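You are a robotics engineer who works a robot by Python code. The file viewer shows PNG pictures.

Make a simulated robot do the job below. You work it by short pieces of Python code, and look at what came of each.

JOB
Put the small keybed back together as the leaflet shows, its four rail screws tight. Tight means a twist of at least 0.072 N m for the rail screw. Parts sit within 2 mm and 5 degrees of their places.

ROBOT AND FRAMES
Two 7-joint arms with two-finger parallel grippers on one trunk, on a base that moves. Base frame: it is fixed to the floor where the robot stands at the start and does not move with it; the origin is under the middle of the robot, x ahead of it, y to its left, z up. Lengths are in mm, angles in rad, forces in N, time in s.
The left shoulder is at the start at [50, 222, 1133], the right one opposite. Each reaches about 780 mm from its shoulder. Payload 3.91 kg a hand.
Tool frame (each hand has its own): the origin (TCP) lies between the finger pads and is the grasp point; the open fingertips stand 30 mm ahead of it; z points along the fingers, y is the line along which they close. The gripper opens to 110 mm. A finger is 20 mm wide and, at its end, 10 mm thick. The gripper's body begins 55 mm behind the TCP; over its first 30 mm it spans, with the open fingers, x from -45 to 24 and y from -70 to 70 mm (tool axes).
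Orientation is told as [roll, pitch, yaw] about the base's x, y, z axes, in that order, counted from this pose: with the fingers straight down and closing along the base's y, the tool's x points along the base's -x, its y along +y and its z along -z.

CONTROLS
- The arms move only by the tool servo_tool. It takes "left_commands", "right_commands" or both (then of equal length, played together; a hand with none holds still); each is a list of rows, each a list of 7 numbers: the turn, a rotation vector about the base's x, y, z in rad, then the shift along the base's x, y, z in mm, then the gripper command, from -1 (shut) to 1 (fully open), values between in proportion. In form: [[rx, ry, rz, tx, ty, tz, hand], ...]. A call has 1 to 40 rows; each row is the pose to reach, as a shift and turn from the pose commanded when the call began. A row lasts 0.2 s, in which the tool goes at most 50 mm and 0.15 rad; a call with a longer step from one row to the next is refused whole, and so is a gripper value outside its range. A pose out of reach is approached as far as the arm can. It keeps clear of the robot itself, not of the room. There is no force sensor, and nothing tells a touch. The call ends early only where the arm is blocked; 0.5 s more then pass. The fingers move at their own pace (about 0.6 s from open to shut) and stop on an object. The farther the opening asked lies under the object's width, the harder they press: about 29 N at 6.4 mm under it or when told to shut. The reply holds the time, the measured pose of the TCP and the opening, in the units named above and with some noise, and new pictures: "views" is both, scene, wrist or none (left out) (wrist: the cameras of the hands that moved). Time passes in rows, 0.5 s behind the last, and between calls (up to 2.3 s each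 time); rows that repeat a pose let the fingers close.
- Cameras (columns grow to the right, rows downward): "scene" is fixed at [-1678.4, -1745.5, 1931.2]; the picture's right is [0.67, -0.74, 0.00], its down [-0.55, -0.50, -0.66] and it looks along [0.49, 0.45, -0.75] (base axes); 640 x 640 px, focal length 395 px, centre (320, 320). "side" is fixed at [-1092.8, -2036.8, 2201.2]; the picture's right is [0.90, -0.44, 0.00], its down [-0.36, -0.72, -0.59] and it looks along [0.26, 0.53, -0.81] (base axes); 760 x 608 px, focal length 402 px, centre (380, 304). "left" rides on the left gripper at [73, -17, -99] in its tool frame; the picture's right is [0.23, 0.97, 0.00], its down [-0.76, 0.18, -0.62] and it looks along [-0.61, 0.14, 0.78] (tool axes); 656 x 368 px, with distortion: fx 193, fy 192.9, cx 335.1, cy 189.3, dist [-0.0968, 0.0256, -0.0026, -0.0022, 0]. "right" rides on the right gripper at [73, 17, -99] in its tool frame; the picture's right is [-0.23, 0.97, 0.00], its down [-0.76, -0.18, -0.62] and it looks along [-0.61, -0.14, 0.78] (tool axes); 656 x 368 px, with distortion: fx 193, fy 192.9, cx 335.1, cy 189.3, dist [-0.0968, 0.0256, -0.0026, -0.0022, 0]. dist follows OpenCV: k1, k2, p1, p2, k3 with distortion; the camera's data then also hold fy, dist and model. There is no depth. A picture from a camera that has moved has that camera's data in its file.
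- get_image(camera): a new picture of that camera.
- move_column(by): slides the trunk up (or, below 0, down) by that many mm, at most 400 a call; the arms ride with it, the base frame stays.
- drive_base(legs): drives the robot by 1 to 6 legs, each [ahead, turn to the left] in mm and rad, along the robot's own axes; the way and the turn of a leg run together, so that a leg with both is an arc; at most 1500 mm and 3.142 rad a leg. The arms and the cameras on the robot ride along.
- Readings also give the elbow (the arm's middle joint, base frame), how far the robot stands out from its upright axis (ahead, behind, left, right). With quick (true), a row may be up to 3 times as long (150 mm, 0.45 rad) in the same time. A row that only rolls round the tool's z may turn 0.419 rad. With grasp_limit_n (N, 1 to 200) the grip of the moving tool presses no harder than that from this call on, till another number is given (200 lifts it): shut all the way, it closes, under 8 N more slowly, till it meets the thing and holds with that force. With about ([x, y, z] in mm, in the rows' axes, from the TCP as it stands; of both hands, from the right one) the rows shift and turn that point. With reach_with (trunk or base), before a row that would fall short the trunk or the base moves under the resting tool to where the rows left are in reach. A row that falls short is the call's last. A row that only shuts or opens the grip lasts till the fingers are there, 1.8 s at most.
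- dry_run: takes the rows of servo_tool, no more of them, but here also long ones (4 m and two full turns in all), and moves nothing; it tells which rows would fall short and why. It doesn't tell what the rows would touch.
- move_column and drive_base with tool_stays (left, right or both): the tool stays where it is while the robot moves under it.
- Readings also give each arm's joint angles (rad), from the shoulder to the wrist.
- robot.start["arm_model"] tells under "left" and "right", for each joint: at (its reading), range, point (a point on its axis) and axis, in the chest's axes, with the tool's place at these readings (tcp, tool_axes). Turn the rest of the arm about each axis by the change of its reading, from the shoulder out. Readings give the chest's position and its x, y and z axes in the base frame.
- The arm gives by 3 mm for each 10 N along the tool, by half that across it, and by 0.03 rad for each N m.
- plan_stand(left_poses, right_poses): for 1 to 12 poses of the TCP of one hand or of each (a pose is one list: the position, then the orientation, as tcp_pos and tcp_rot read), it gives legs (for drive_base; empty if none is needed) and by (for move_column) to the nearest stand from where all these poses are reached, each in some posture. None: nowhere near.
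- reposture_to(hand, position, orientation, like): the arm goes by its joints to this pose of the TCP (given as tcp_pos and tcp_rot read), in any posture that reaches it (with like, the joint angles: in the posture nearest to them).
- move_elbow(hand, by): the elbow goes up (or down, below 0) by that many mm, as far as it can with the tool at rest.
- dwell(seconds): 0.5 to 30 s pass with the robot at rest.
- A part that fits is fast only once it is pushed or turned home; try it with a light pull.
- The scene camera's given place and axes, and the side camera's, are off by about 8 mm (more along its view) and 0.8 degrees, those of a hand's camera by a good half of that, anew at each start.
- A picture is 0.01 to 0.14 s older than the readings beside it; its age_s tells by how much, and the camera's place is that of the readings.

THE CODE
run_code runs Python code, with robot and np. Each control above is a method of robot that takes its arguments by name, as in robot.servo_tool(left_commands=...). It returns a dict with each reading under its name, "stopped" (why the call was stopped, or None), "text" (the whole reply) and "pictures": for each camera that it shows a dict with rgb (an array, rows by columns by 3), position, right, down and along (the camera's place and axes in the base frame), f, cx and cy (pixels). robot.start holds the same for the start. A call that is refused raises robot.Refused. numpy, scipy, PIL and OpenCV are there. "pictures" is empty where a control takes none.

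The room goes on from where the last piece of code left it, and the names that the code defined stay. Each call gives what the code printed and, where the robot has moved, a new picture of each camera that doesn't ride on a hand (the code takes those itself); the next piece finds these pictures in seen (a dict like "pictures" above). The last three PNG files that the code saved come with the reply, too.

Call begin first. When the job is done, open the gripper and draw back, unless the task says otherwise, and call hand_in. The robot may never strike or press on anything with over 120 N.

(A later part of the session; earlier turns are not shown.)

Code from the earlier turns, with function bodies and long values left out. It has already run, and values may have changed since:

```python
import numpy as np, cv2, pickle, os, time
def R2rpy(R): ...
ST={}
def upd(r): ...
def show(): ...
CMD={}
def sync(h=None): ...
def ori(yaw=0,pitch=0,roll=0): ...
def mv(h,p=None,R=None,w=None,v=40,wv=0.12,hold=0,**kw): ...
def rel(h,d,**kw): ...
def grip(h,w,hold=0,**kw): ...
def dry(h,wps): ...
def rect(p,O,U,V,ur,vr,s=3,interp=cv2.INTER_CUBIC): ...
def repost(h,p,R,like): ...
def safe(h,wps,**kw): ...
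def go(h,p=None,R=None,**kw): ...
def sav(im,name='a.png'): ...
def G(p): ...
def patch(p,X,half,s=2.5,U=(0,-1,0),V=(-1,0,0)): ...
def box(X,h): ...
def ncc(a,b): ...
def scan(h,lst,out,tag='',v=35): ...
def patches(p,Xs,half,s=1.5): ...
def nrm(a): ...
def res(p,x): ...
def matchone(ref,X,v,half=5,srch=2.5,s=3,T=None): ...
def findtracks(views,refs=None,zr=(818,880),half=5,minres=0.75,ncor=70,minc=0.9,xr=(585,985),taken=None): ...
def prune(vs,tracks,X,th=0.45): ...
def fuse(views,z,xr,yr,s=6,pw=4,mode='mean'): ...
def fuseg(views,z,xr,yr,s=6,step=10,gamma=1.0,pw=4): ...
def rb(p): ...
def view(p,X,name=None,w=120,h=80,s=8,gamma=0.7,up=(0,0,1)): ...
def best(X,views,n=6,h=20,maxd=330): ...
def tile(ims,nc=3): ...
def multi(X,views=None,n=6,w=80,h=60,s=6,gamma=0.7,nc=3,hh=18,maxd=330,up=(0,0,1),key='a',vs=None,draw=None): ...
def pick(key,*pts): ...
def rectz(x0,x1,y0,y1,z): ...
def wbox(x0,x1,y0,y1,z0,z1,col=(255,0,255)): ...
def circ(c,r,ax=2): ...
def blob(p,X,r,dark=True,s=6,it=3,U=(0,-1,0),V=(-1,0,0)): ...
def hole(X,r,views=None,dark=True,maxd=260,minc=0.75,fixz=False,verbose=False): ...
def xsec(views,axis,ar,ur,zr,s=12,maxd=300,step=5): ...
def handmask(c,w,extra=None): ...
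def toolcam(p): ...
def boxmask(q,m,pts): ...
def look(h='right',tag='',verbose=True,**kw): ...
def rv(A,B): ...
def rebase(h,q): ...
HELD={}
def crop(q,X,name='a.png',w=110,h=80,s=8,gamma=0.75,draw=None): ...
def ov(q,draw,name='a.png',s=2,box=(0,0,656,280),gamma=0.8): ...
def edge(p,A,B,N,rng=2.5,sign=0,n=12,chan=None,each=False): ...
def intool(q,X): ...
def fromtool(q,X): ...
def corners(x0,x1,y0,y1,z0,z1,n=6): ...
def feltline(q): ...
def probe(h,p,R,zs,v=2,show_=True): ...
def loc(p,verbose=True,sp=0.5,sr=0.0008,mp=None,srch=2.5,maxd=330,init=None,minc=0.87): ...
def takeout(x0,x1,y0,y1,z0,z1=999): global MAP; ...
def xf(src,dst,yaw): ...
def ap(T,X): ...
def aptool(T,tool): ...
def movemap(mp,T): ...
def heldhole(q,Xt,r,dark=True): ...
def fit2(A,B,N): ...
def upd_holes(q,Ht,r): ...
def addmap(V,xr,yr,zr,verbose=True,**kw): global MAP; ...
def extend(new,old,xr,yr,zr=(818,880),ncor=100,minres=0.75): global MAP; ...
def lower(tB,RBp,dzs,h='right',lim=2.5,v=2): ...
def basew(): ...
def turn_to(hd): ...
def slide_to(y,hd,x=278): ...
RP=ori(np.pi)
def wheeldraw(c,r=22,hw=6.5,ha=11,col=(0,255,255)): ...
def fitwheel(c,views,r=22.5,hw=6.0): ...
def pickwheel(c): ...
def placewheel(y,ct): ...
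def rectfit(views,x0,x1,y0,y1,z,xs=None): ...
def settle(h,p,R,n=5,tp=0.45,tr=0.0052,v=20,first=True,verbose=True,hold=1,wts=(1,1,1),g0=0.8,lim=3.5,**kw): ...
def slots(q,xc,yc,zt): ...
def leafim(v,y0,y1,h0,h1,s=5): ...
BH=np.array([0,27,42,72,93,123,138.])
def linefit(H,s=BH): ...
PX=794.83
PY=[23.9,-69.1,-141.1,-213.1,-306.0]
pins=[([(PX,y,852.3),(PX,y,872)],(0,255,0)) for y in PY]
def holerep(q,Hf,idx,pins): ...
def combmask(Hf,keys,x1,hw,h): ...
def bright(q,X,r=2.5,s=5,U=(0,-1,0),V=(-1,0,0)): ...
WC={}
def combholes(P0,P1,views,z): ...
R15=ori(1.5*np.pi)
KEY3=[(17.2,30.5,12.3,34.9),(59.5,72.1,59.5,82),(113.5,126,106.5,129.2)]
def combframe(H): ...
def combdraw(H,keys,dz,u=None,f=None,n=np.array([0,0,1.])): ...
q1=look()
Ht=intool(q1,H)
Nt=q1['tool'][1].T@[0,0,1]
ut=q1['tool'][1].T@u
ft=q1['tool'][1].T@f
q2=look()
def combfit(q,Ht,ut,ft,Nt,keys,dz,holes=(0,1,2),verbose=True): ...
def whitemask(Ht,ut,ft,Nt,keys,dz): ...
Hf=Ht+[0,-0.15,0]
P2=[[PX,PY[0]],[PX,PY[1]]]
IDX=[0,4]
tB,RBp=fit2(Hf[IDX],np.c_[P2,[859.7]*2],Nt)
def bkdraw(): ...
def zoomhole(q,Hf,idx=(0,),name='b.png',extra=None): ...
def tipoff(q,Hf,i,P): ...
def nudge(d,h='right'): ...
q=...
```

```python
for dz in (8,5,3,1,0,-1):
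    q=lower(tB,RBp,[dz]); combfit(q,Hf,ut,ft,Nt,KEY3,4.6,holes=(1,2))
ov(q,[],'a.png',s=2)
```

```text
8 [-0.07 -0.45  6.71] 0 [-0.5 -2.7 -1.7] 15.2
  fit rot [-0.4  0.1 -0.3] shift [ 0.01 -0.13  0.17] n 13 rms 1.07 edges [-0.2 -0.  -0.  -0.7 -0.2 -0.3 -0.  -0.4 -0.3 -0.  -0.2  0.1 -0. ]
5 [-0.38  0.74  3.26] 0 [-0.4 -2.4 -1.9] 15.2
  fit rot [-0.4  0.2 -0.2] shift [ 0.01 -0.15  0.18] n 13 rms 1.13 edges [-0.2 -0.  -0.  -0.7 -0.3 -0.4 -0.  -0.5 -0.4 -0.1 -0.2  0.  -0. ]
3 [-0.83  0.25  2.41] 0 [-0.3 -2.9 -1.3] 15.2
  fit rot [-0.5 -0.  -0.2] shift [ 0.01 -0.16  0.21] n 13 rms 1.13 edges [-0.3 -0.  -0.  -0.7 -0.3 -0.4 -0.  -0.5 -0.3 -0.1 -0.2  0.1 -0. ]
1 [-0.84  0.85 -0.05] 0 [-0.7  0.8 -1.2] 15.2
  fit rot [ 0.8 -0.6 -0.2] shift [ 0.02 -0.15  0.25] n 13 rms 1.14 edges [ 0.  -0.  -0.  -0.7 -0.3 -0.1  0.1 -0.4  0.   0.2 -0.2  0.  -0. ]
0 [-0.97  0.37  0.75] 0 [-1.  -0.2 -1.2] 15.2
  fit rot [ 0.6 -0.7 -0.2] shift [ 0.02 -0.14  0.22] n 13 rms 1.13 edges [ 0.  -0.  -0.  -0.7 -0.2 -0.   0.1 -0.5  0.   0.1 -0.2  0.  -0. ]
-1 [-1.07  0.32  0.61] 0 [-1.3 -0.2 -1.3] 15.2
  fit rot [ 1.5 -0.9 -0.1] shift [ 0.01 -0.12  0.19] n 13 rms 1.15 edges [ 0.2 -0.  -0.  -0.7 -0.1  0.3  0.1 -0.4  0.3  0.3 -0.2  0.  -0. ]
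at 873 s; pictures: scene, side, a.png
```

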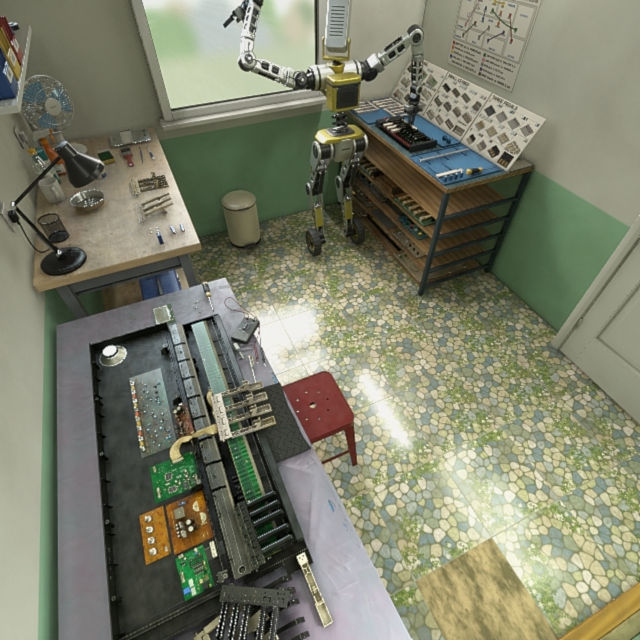

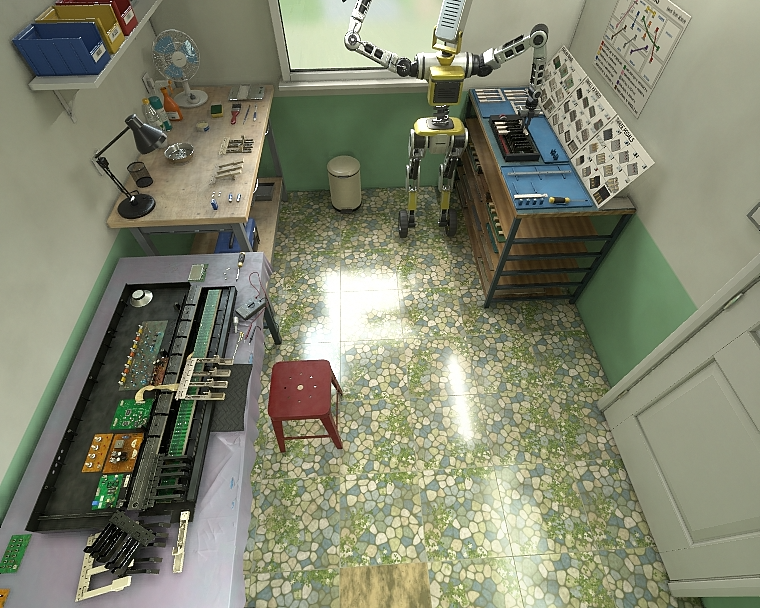

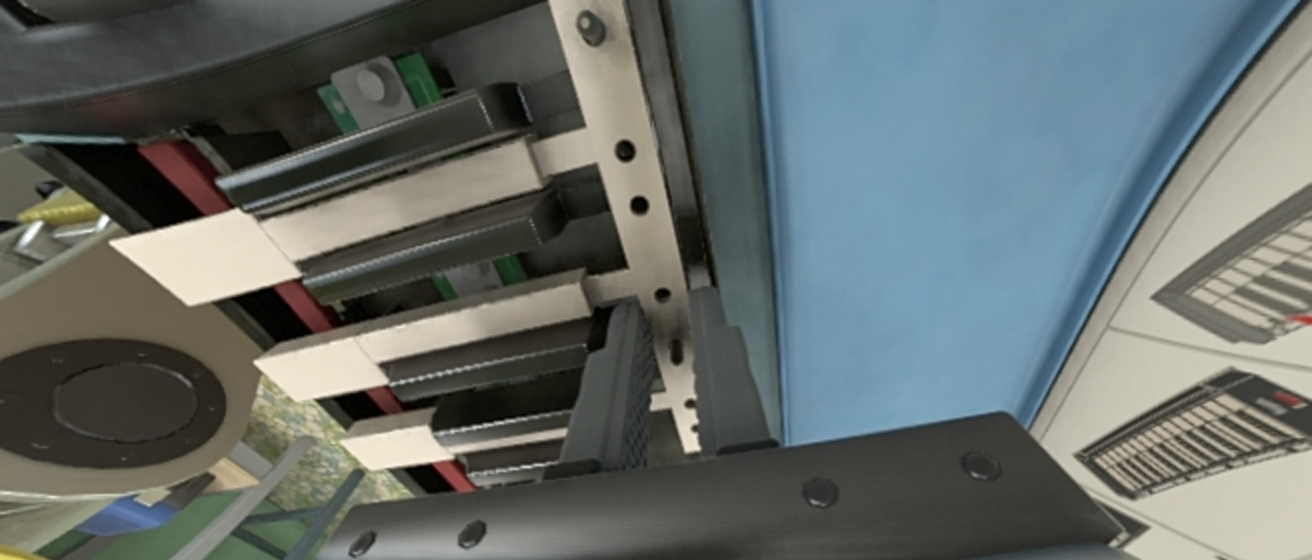

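```python
mv('right',tB+[0,0,0.5],RBp,v=2)
grip('right',22,hold=2); HELD['right']=None
mv('right',tB+[0,0,28],RBp,v=7); mv('right',tB+[0,0,55],RBp,v=20,hold=1)
takeout(625,806,-130,36,0)
q=look()
def inst(o,z): return np.array([[PX,PY[2*o]-s,z] for s in BH])
ov(q,combdraw(inst(0,859.7),KEY3,4.6),'b.png',s=2)
# back 3-key comb
H=WC['3B'].copy(); H[:,2]=831.8; H[:,1]=469.8-BH; WC['3B']=H; o,u,f=combframe(H)
g=o+u*92.75+f*80; print(g)
safe('right',[([810,20,960],R15),([830,200,960],ori(1.25*np.pi))],v=35,w=80)
safe('right',[([g[0],g[1]-20,940],RP)],v=35)
q=settle('right',[g[0],g[1],895],RP,n=3)
ov(q,combdraw(H,KEY3,4.6),'a.png',s=2); show()
```

```text
loc 636 only 1 tool [794.03 -58.9  941.08] -cmd [-1.06  0.78  0.36]
[882.992 377.088 831.8  ]
 settle 638 it 1 n 12 err [ 0.04 -0.37  0.13] [ 1.4 -2.8 -1.6]
left W pos [-195.8  337.6 1427.9] rpy [ 0.006  0.999 -0.885] w 109.8 q [2.794, 1.215, -1.71, 1.712, -1.963, 1.979, 0.77] elb [-215.   90. 1301.]
right W pos [882.9 376.6 895.8] rpy [-0.001  0.002  3.14 ] w 80.6 q [-1.075, 2.323, -0.262, 1.072, -0.148, 0.836, 0.81] elb [ 723.  217. 1262.]
t 883.2 base [251.2, -122.4, 1.153] chestW [ 276.4  -13.8 1185.4] out [456.0, 293.0, 556.0, 700.0] trunk [-426.0, 56.0]
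at 883 s; pictures: scene, side, b.png, a.png
```

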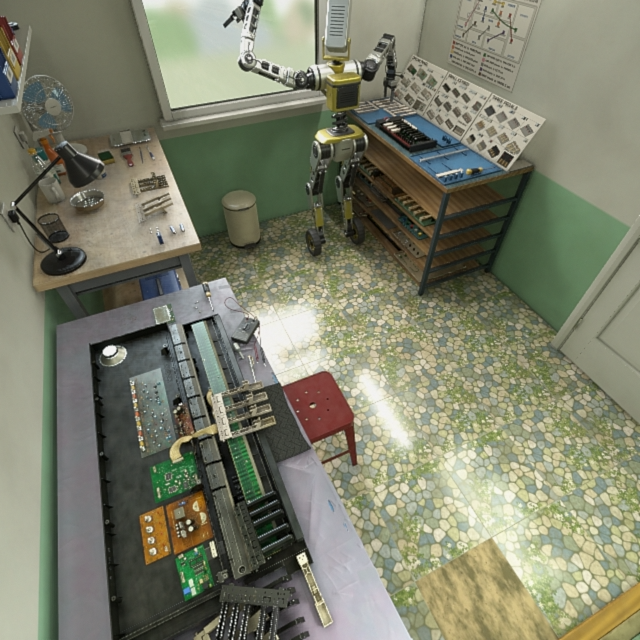

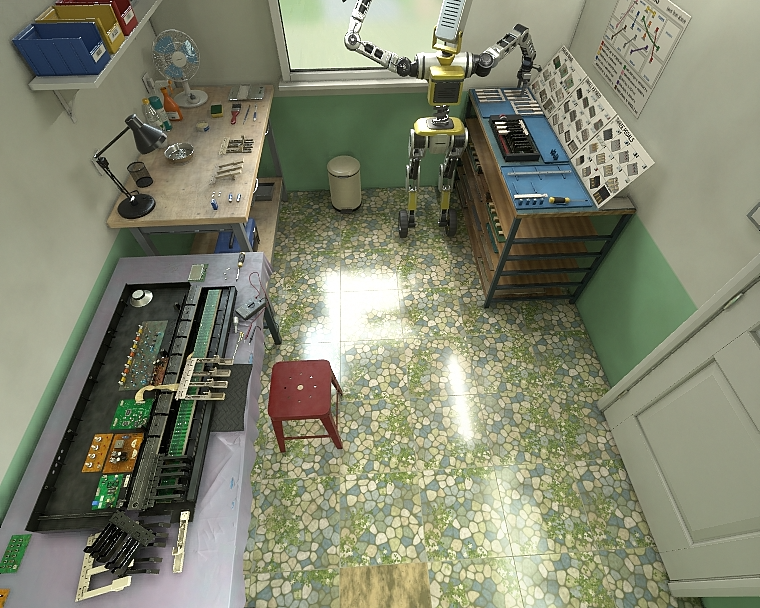

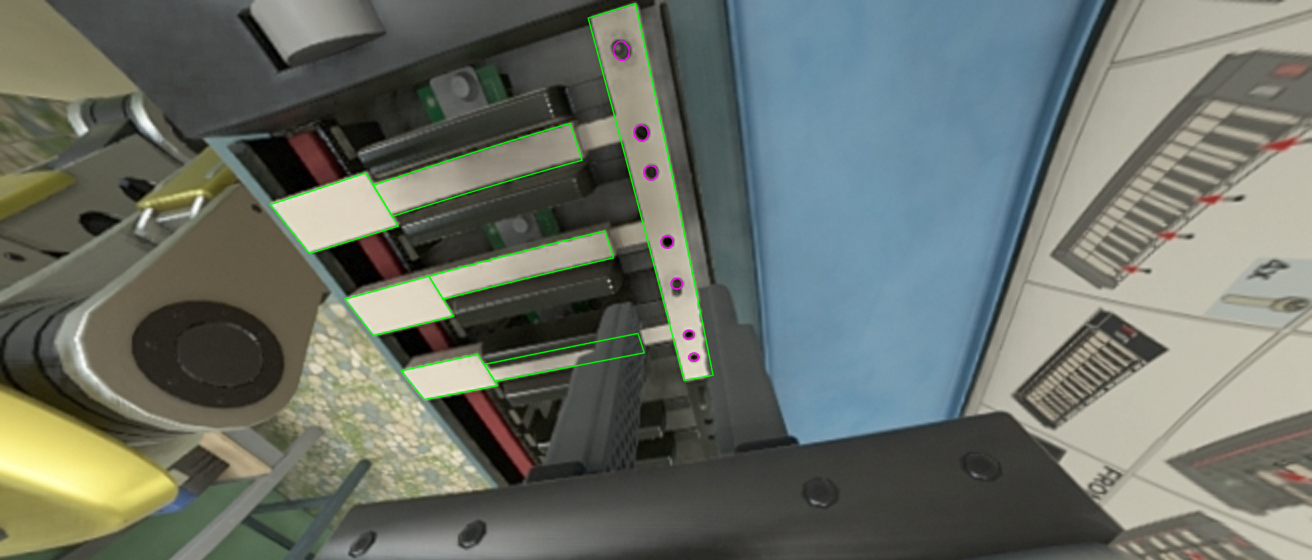

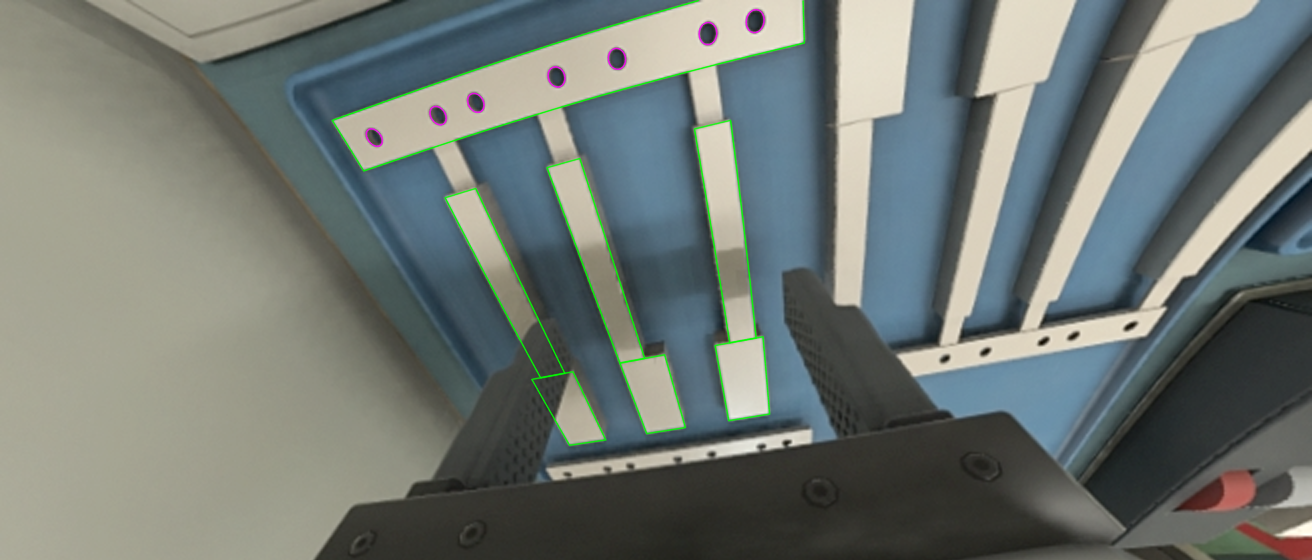

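```python
gz=np.array([g[0],g[1]-0.4,857.])
q=lower(gz,RP,[18,8,0],v=6)
print('w',grip('right',55,hold=4,grasp_limit_n=18))
q1=look(); Ht=intool(q1,H); Nt=q1['tool'][1].T@[0,0,1]; ut=q1['tool'][1].T@u; ft=q1['tool'][1].T@f
takeout(792,977,312,486,826)
HELD['right']=whitemask(Ht,ut,ft,Nt,KEY3,4.6)
rel('right',[0,0,10],v=4,hold=1); q2=look()
ov(toolcam(q2),combdraw(Ht,KEY3,4.6,ut,ft,Nt),'a.png',s=2)
combfit(q2,Ht,ut,ft,Nt,KEY3,4.6,holes=(1,2,3,4,5))
print(dry('right',[([g[0],g[1],900],RP),([695,203,900],RP),([695,203,857],RP)])[:300])
```

```text
18 [-1.34 -0.58 17.76] 8 [-0.  -2.3 -1.1] 80.6
8 [-0.99 -0.    8.74] 8 [ 0.5 -3.3 -1.5] 80.6
['right hand out of reach, approached as far as the arm can: row 1 (row 1: joint 1 at its end (1 is at the shoulder); short by 5.0 mm and 0.0 rad)']
Traceback (most recent call last):
  File "code129", line 2, in <module>
    q=lower(gz,RP,[18,8,0],v=6)
  File "code64", line 9, in lower
    mv(h,tB+[0,0,dz],RBp,v=v,hold=1); q=look(h,verbose=False); print(dz,(q['tool'][0]-tB).round(2),q['nloc'],(rv(q['tool'][1],RBp)*1000).round(1),ST[h+'_width'])
    ~~^^^^^^^^^^^^^^^^^^^^^^^^^^^^^^
RuntimeError: stopped
at 886 s; pictures: scene, side
```

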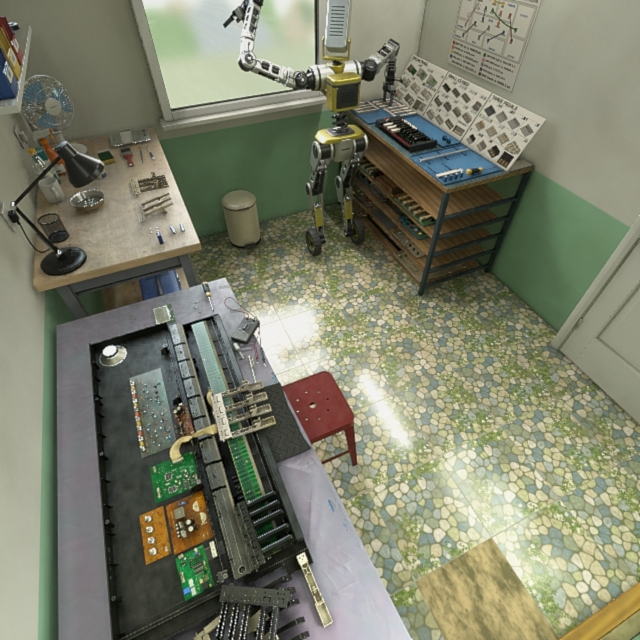

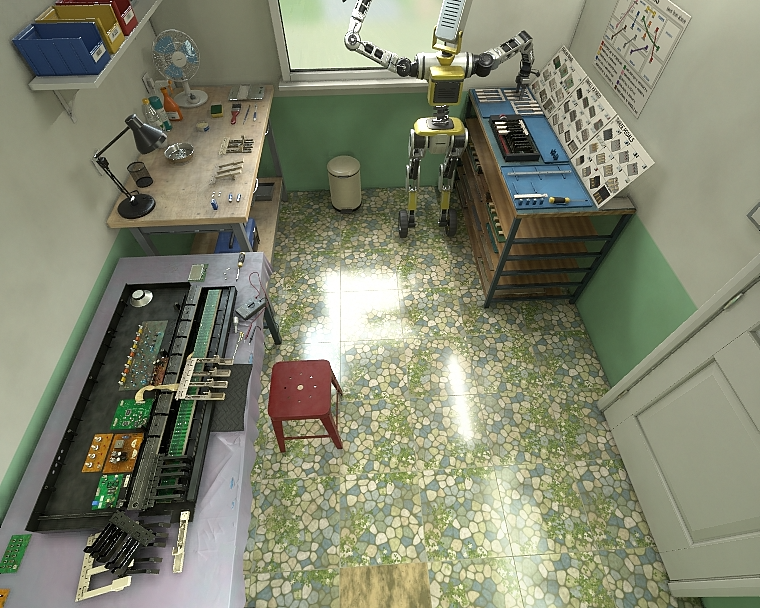

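```python
show()
safe('right',[([883,377,930],RP),([810,170,1010],RP)],v=35); show()
print(repost('right',[810,170,1010],RP,[0.85,1.85,-1.2,2.05,-1.55,1.25,1.55])['text'][:300]); show()
```

```text
left W pos [-195.7  337.5 1428. ] rpy [ 0.006  0.999 -0.885] w 109.8 q [2.794, 1.213, -1.71, 1.709, -1.963, 1.979, 0.768] elb [-215.   90. 1301.]
right W pos [882.1 377.8 865.9] rpy [-0.001  0.003  3.14 ] w 80.6 q [-1.164, 2.185, 0.016, 1.03, -0.473, 0.841, 0.97] elb [ 746.  197. 1234.]
t 885.7 base [251.2, -122.3, 1.153] chestW [ 276.9  -13.1 1184.3] out [456.0, 293.0, 556.0, 699.0] trunk [-426.0, 56.0]
left W pos [-195.7  337.5 1428. ] rpy [ 0.006  0.999 -0.885] w 109.8 q [2.794, 1.213, -1.71, 1.709, -1.963, 1.979, 0.768] elb [-215.   90. 1301.]
right W pos [ 808.8  168.2 1013.3] rpy [-0.001  0.003  3.14 ] w 80.6 q [0.169, 2.489, -1.052, 2.054, -0.738, 0.721, 1.038] elb [ 692.    2. 1408.]
t 888.5 base [251.2, -122.3, 1.153] chestW [ 276.9  -13.1 1184.1] out [408.0, 293.0, 556.0, 630.0] trunk [-426.0, 56.0]
time_s: 890.7
left_tcp_pos: [-47.4, 387.5, 1427.7]
left_tcp_rot: [0.006, 0.999, -1.289]
left_width: 109.8
left_joint angles: [2.794, 1.215, -1.71, 1.71, -1.963, 1.979, 0.768]
left_elbow: [-162.4, 167.3, 1300.6]
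right_tcp_pos: [811.8, -162.2, 1010.6]
right_tcp_rot: [0.001, 0.002, 2.744]
right_width: 
left W pos [-196.   337.6 1427.7] rpy [ 0.006  0.999 -0.885] w 109.8 q [2.794, 1.215, -1.71, 1.71, -1.963, 1.979, 0.768] elb [-215.   90. 1301.]
right W pos [ 810.2  170.1 1010.6] rpy [ 0.001  0.002 -3.135] w 80.6 q [1.082, 2.182, -1.285, 2.046, -1.381, 1.34, 1.431] elb [ 750. -103. 1262.]
t 890.7 base [251.2, -122.3, 1.153] chestW [ 276.7  -13.  1184.5] out [408.0, 293.0, 556.0, 631.0] trunk [-426.0, 56.0]
at 891 s; pictures: scene, side
```

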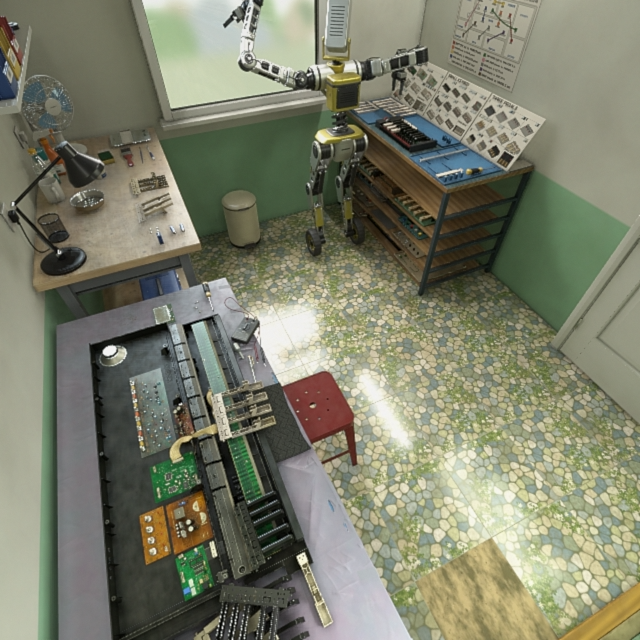

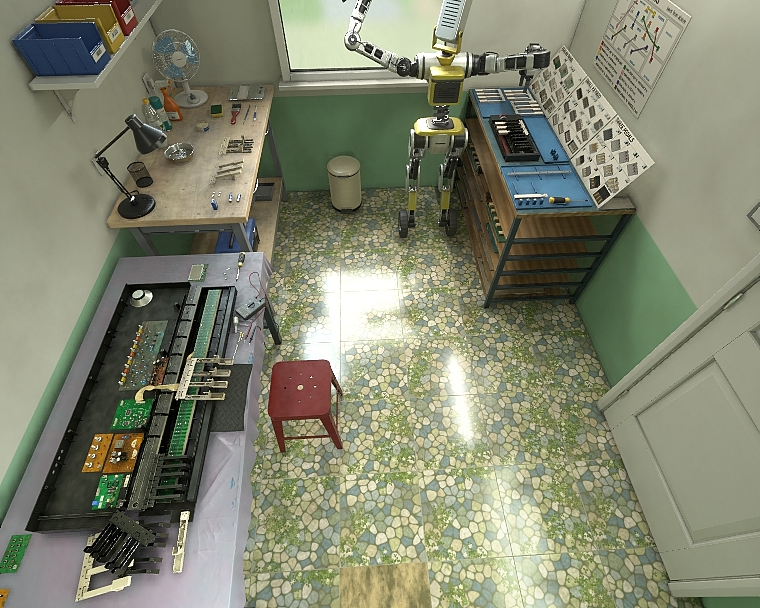

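```python
safe('right',[([g[0],g[1]-20,940],RP)],v=35)
q=settle('right',[g[0],g[1]-0.4,885],RP,n=3); show()
def checkcomb(q,H,keys,dz,holes):
    o,u,f=combframe(H); Rt=q['tool'][1].T; Ht=intool(q,H)
    H2,u2,f2,n2=combfit(q,Ht,Rt@u,Rt@f,Rt@[0,0,1.],keys,dz,holes=holes)
    W=fromtool(q,H2); print('  moved',(W-H)[[0,-1]].round(2).tolist()); return W
W=checkcomb(q,H,KEY3,4.6,(1,2,3,4))
assert np.abs(W-H).max()<1.2
print(dry('right',[(gz,RP)])[:200])
q=lower(gz,RP,[18,8,0],v=6)
print('w',grip('right',55,hold=4,grasp_limit_n=18))
q1=look(); Ht=intool(q1,H); Nt=q1['tool'][1].T@[0,0,1]; ut=q1['tool'][1].T@u; ft=q1['tool'][1].T@f
takeout(792,977,312,486,826)
HELD['right']=whitemask(Ht,ut,ft,Nt,KEY3,4.6)
rel('right',[0,0,10],v=4,hold=1); q2=look()
ov(toolcam(q2),combdraw(Ht,KEY3,4.6,ut,ft,Nt),'a.png',s=2)
combfit(q2,Ht,ut,ft,Nt,KEY3,4.6,holes=(1,2,3))
print(dry('right',[([g[0],g[1],900],RP),([695,203,900],RP),([695,203,857],RP)])[:300])
```

```text
settle 642 it 1 n 13 err [ 0.17 -0.26 -0.27] [-2.4 -1.5  3.6]
left W pos [-195.7  337.5 1428. ] rpy [ 0.006  0.999 -0.885] w 109.8 q [2.794, 1.215, -1.71, 1.71, -1.963, 1.979, 0.768] elb [-215.   90. 1301.]
right W pos [882.5 377.2 885.2] rpy [ 0.002  0.001 -3.137] w 80.6 q [0.951, 1.299, -1.119, 1.054, -1.635, 1.365, 1.276] elb [ 784.  113. 1134.]
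t 894.2 base [251.2, -122.4, 1.153] chestW [ 276.9  -13.1 1184.5] out [456.0, 293.0, 556.0, 701.0] trunk [-426.0, 56.0]
  fit rot [2.7 2.  0.8] shift [ 0.03 -0.03 -0.02] n 12 rms 0.6 edges [-0.6 -0.4 -0.1 -0.  -0.5 -0.4 -0.3 -0.3  0.3 -0.2 -0.1 -0.1]
  moved [[0.03, 0.03, 0.02], [-0.07, 0.03, -0.37]]
every row is in reach
18 [-0.32 -0.05 17.4 ] 9 [-2.1 -0.4  2.8] 80.6
8 [-0.84  1.16  7.49] 9 [-0.9  0.2  3.4] 80.6
0 [-0.94  0.31 -0.77] 5 [-2.8  0.5  4. ] 80.6
w 65.4
loc 646 n 6 / 12 d [-0.33  0.2  -0.22] sd [0.06 0.08 0.14] tool [882.13 376.95 855.99] -cmd [-0.86  0.26 -1.01] [-4.1  0.6  3.8]
loc 647 only 2 tool [882.44 376.93 866.56] -cmd [-0.55  0.24 -0.44]
  fit rot [14.9  0.8 -2.2] shift [-0.04 -0.56  0.35] n 4 rms 0.84 edges [ 0.8 -0.3 -0.1 -0. ]
every row is in reach
at 900 s; pictures: scene, side, a.png
```

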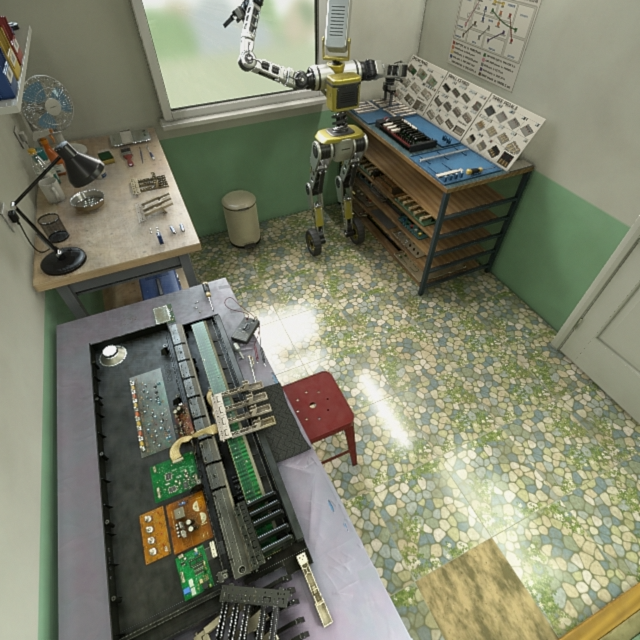

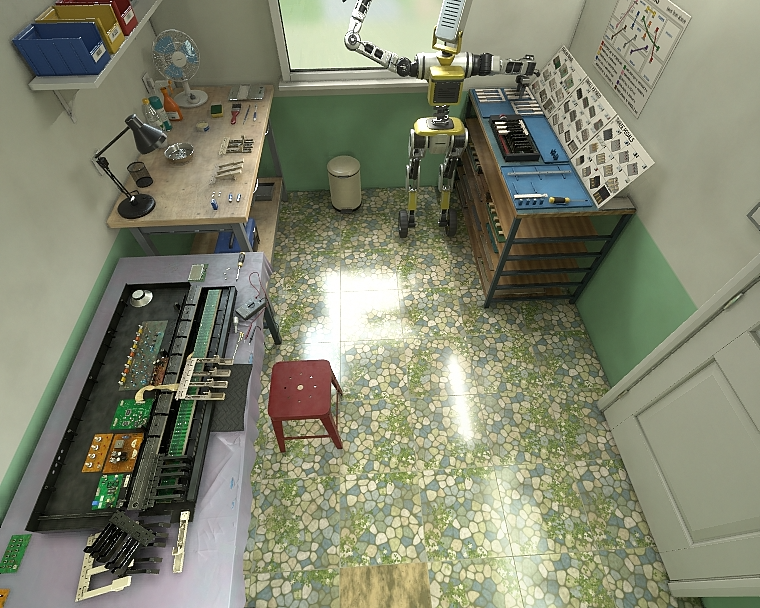

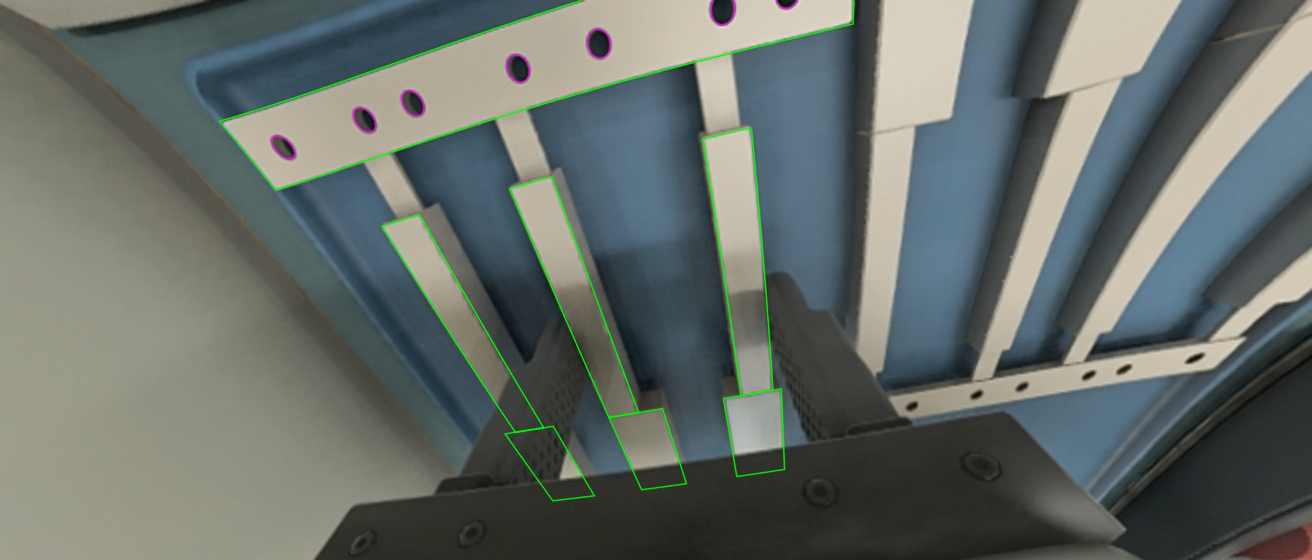

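```python
HS=np.array([[773,296-s,831.8] for s in BH])
def stage(Ht,Nt,HS,w):
    tS,RS=fit2(Ht[[0,-1]],HS[[0,-1]],Nt); print(tS.round(1))
    p0=CMD['right'][0]
    safe('right',[([p0[0],p0[1],900],None),([tS[0],tS[1],900],RS)],v=25,hold=1)
    q=settle('right',tS+[0,0,18],RS,n=2,tp=0.7)
    q=lower(tS,RS,[6,2,0],v=4)
    grip('right',w,hold=2); HELD['right']=None
    mv('right',tS+[0,0,20],RS,v=8); mv('right',tS+[0,0,45],RS,v=20,hold=1)
    return look()
q=stage(Ht,Nt,HS,78)
H=checkcomb(q,HS,KEY3,4.6,(1,2,3,4)); H[:,2]=831.8
o,u,f=combframe(H); g=o+u*84-f*0.4; Rg=ori(1.5*np.pi+np.arctan2(u[0],-u[1]))
safe('right',[([760,210,925],Rg)],w=28,v=35,hold=2)
q=settle('right',[g[0],g[1],885],Rg,n=3)
H=checkcomb(q,H,KEY3,4.6,(0,1,2,3)); H[:,2]=831.8
ov(q,combdraw(H,KEY3,4.6),'a.png',s=2); show()
```

```text
[692.1 203.1 856. ]
 settle 649 it 1 n 10 err [-0.28 -0.89  0.99] [ 0.2 -2.1 -0.8]
6 [-0.79 -0.42  5.87] 8 [ 0.1 -1.1  0.6] 65.4
2 [-0.46  0.22  1.7 ] 9 [ 1.5 -2.   0. ] 65.4
0 [-0.24  0.42  0.58] 8 [-0.  -1.6  0.4] 65.4
loc 653 n 14 / 16 d [ 0.11  0.01 -0.  ] sd [0.12 0.2  0.24] tool [691.94 203.23 902.59] -cmd [-0.2   0.12  1.59] [ 1.9 -1.1  0.3]
  fit rot [ 2.8  0.4 -1.1] shift [-0.26 -0.47 -0.1 ] n 12 rms 0.57 edges [ 0.2  0.2  0.1  0.3 -0.1 -0.5  0.1 -0.8  0.5 -0.4  0.1  0.2]
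  moved [[-0.27, 0.47, 0.1], [-0.12, 0.47, -0.28]]
 settle 656 it 2 n 8 err [0.43 0.34 0.51] [-2.2  0.4 -3.3]
  fit rot [ 2.5 -3.   1.3] shift [-0.03  0.12  0.05] n 13 rms 0.67 edges [ 0.7 -0.1 -0.1 -0.5  0.2  0.6  0.1 -0.1  0.9  0.5  0.  -0.1 -0.2]
  moved [[0.12, -0.03, -0.05], [-0.06, -0.03, 0.37]]
left W pos [-195.7  337.4 1428. ] rpy [ 0.006  0.999 -0.885] w 109.8 q [2.796, 1.21, -1.71, 1.702, -1.963, 1.979, 0.764] elb [-215.   91. 1302.]
right W pos [773.1 213.4 884.5] rpy [-0.001 -0.002 -1.573] w 27.8 q [0.756, 1.901, -1.36, 2.025, -1.597, 0.955, 0.147] elb [ 787.  -22. 1243.]
t 914.7 base [251.2, -122.4, 1.153] chestW [ 277.3  -13.3 1182.4] out [408.0, 293.0, 555.0, 562.0] trunk [-426.0, 56.0]
at 915 s; pictures: scene, side, a.png
```

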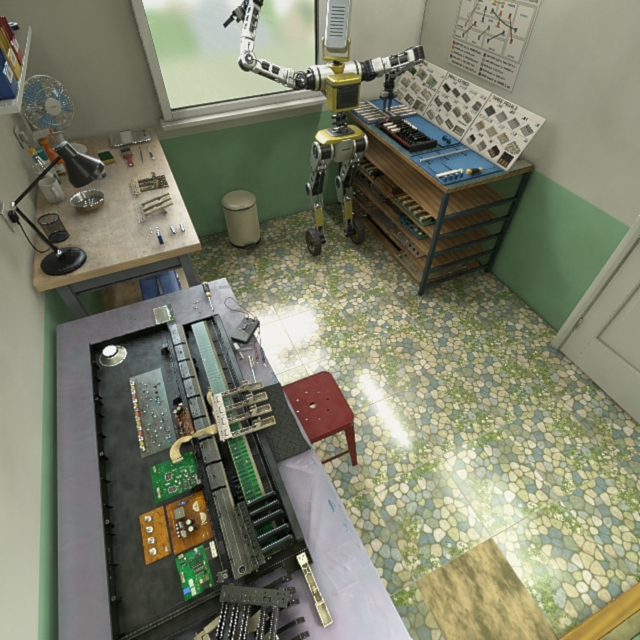

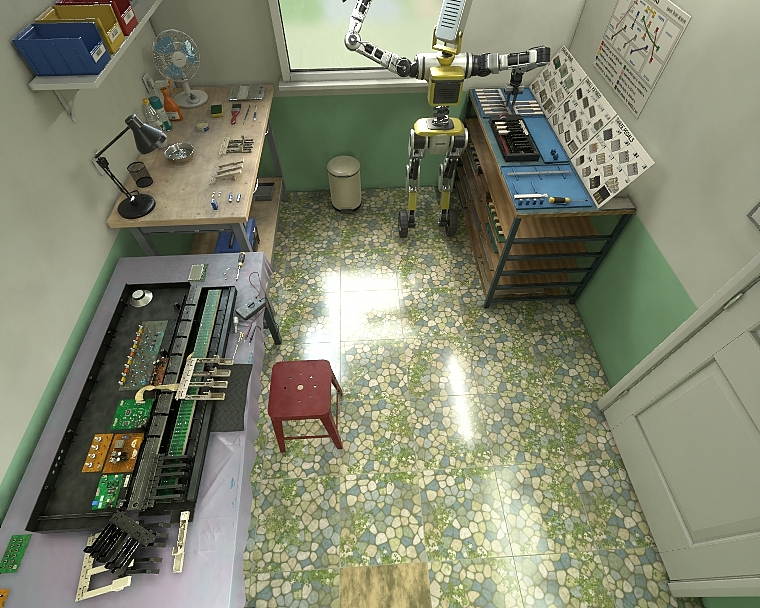

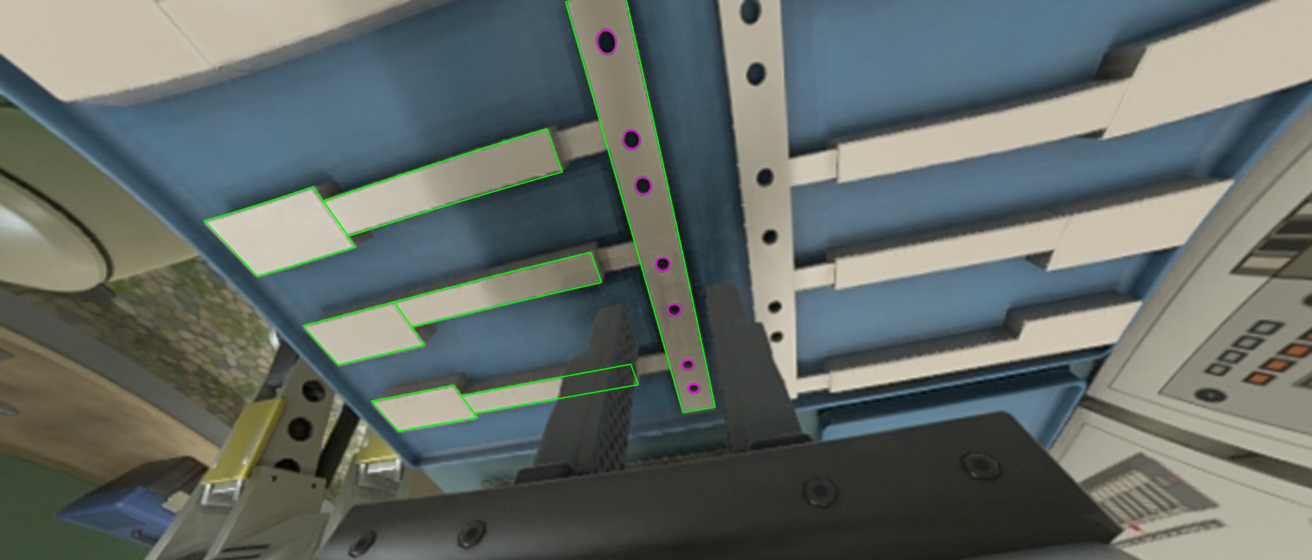

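```python
def spinepick(H,keys,dz,s,holes=(0,1,2)):
    o,u,f=combframe(H); g=o+u*s-f*0.4; g[2]=H[0,2]+26; Rg=ori(1.5*np.pi+np.arctan2(u[0],-u[1]))
    q=lower(g,Rg,[12,5],v=5)
    q=settle('right',g,Rg,n=3,v=3)
    print('w',grip('right',0,hold=4,grasp_limit_n=30))
    q1=look(); Rt=q1['tool'][1].T; Ht=intool(q1,H); ut,ft,Nt=Rt@u,Rt@f,Rt@[0,0,1.]
    HELD['right']=whitemask(Ht,ut,ft,Nt,keys,dz)
    rel('right',[0,0,12],v=4,hold=2); q2=look()
    r=combfit(q2,Ht,ut,ft,Nt,keys,dz,holes=holes)
    ov(toolcam(q2),combdraw(r[0],keys,dz,*r[1:]),'b.png',s=2)
    assert np.abs(r[0]-Ht).max()<1.5 and 14<ST['right_width']<16.5
    Hf=r[0].copy(); Hf[:,2]=Ht[:,2]
    return Hf,r[1],r[2],Nt
Hf,ut,ft,Nt=spinepick(H,KEY3,4.6,84)
go('right',[795,205,955],None,v=20)
upd(robot.drive_base(legs=[[-400,0]])); sync(); show(); print(basew())
P2=[[PX,PY[2]],[PX,PY[3]]]; IDX=[0,3]
tB,RBp=fit2(Hf[IDX],np.c_[P2,[859.7]*2],Nt); print(tB,R2rpy(RBp))
go('right',[tB[0],tB[1],950],RBp,v=20,hold=1)
q=look(); combfit(q,Hf,ut,ft,Nt,KEY3,4.6)
ov(q,pins+bkdraw(),'a.png',s=2)
```

```text
12 [ 0.3   0.3  13.11] 5 [-3.3 -0.1 -2.7] 27.8
5 [ 0.36 -0.69  5.97] 4 [-1.6 -0.1 -2. ] 27.8
 settle 661 it 2 n 4 err [ 0.06  0.26 -0.33] [-2.5 -0.3 -2.1]
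w 15.6
loc 662 n 4 / 10 d [0.59 0.29 0.38] sd [0.17 0.15 0.23] tool [773.26 212.69 857.5 ] -cmd [ 0.03  0.26 -0.3 ] [-2.5 -0.3 -2.1]
loc 663 n 4 / 11 d [ 0.5   0.83 -0.24] sd [0.16 0.15 0.23] tool [773.55 212.58 869.24] -cmd [ 0.32  0.14 -0.56] [-2.9 -1.2 -1.9]
  fit rot [ 3.1 -0.9 -0.2] shift [-0.    0.05  0.22] n 13 rms 0.86 edges [ 0.5 -0.  -0.2 -0.5  0.2  0.5  0.3 -0.1  0.5  0.4 -0.  -0.1 -0.1]
left W pos [-203.7  -61.1 1428. ] rpy [ 0.006  0.998 -0.879] w 109.8 q [2.796, 1.21, -1.71, 1.703, -1.963, 1.979, 0.766] elb [-222. -308. 1301.]
right W pos [ 786.7 -186.6  954.6] rpy [ 0.001 -0.006 -1.566] w 15.6 q [0.838, 2.044, -1.253, 2.03, -1.435, 1.124, -0.005] elb [ 767. -445. 1268.]
t 925.5 base [88.6, -485.6, 1.161] chestW [ 272.  -408.4 1183.2] out [408.0, 293.0, 555.0, 570.0] trunk [-425.0, 57.0]
(np.float64(272.04706751842366), np.float64(-408.41999590449325), np.float64(1.5610569744930851))
[ 795.194 -224.841  885.4  ] [ 0.    -0.002 -1.573]
loc 664 n 3 / 4 d [ 0.31 -0.12 -0.25] sd [0.23 0.21 0.31] tool [ 796.69 -225.    950.18] -cmd [ 1.5  -0.16  0.18] [-0.2 -4.6 -1.2]
  fit rot [-1.3 -0.6  1.2] shift [ 0.   -0.01  0.08] n 13 rms 0.76 edges [-0.3 -0.2  0.1 -0.5  0.3 -0.4 -0.2 -0.3 -0.3 -0.1 -0.1 -0.  -0.1]
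at 926 s; pictures: scene, side, b.png, a.png
```

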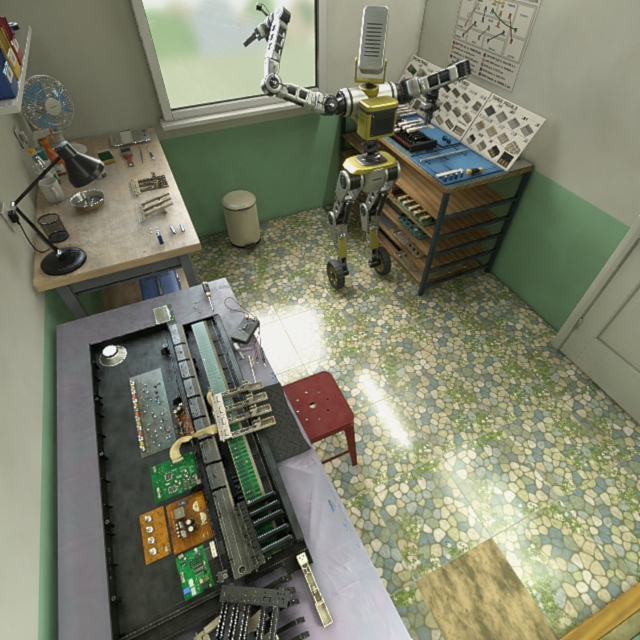

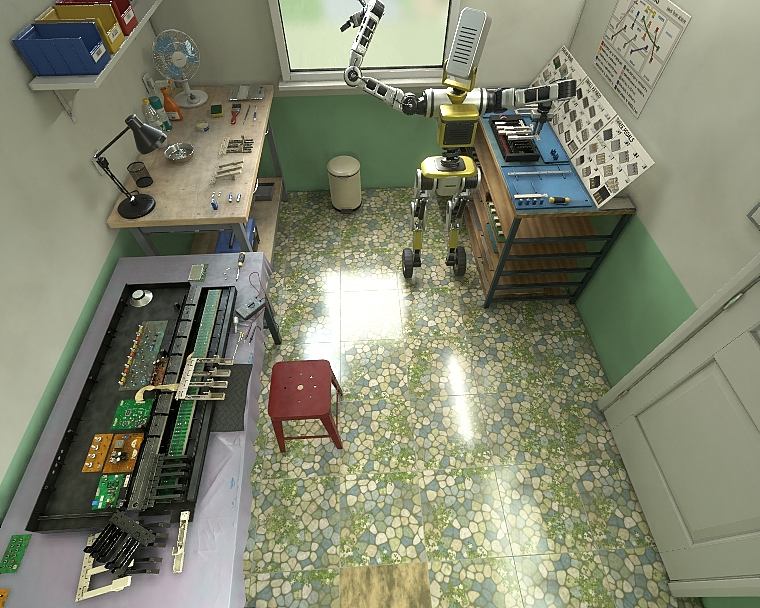

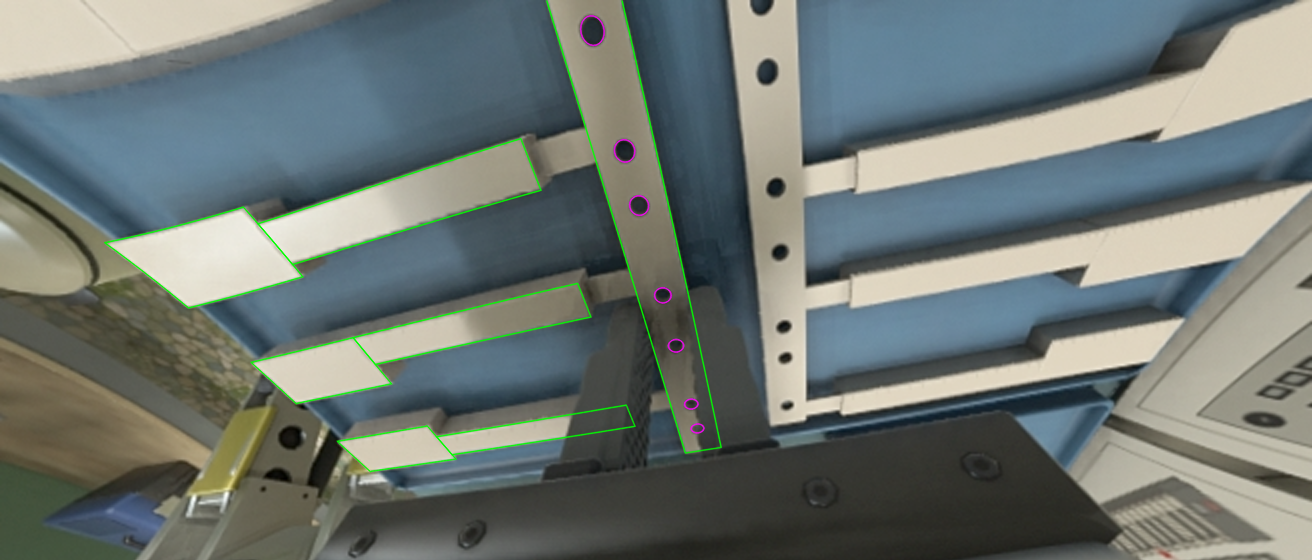

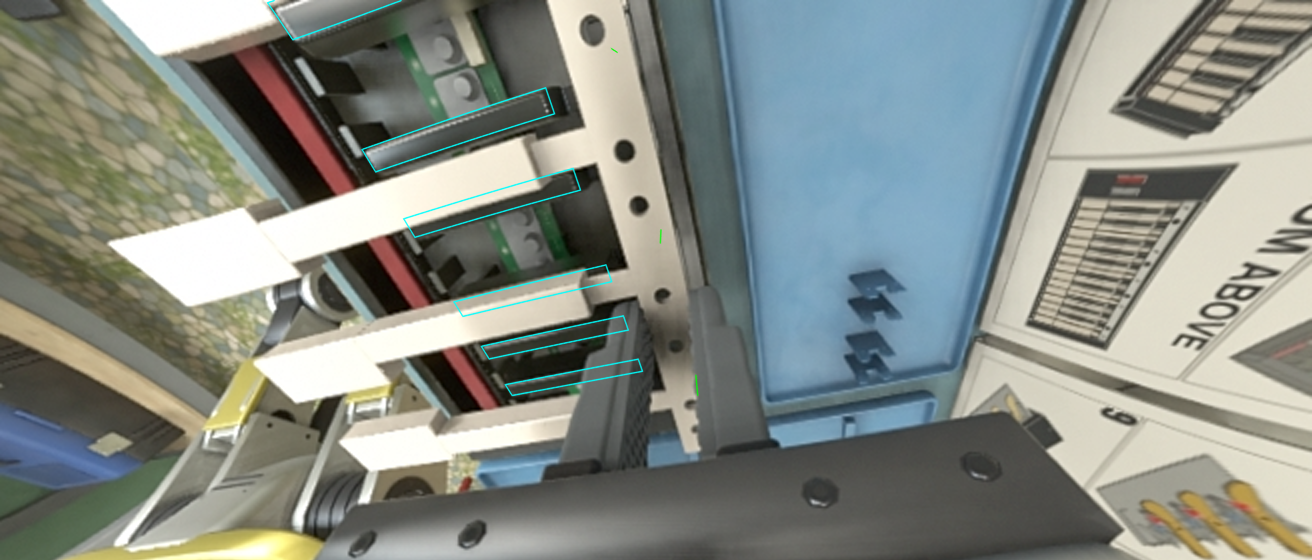

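```python
def pinoff(q,Hh,depth,rad=2.0):
    """pin tip seen through the hole Hh (tool coords), tip 'depth' below the hole's top; returns pin minus hole in W x,y"""
    tc=toolcam(q); s=10; P=patch(tc,Hh,3.0,s,U=(1,0,0),V=(0,1,0)); n=P.shape[0]//2
    yy,xx=(np.mgrid[:P.shape[0],:P.shape[1]]-n)/s
    K=cv2.GaussianBlur(P,(0,0),0.45*s)-cv2.GaussianBlur(np.minimum(P,np.percentile(P[np.hypot(xx,yy)<rad],95)),(0,0),0.9*s)
    K=np.where(np.hypot(xx,yy)<rad-0.3,K,-1e9); j,i=np.unravel_index(K.argmax(),K.shape)
    Y=Hh+[xx[j,i],yy[j,i],0]; d=Y-tc['position']; Y=Y+d*depth/d[2]
    e=q['tool'][1]@np.r_[(Y-Hh)[:2],0]; print('  pin-hole',e[:2].round(2),'seen at',round(xx[j,i],1),round(yy[j,i],1),'contrast',round(float(K.max()),1)); return e
q=settle('right',tB+[0,0,27],RBp,n=3,tp=0.6,g0=0.6)
q=lower(tB,RBp,[22,18]); e=pinoff(q,Hf[0],fromtool(q,Hf[0])[2]-872)
ov(q,pins,'a.png',s=2); zoomhole(q,Hf,(0,3,4))
```

```text
settle 667 it 2 n 0 err [-1.65  1.4  -0.54] [-0.7 -4.1 -1.6]
22 [-1.2   1.17 22.19] 0 [-1.6 -3.8 -1.6] 15.6
18 [-1.08  1.2  17.25] 0 [-0.1 -2.2 -1.1] 15.6
  pin-hole [ 0.29 -0.22] seen at -0.8 0.9 contrast 17.6
at 930 s; pictures: scene, side, a.png, b.png
```

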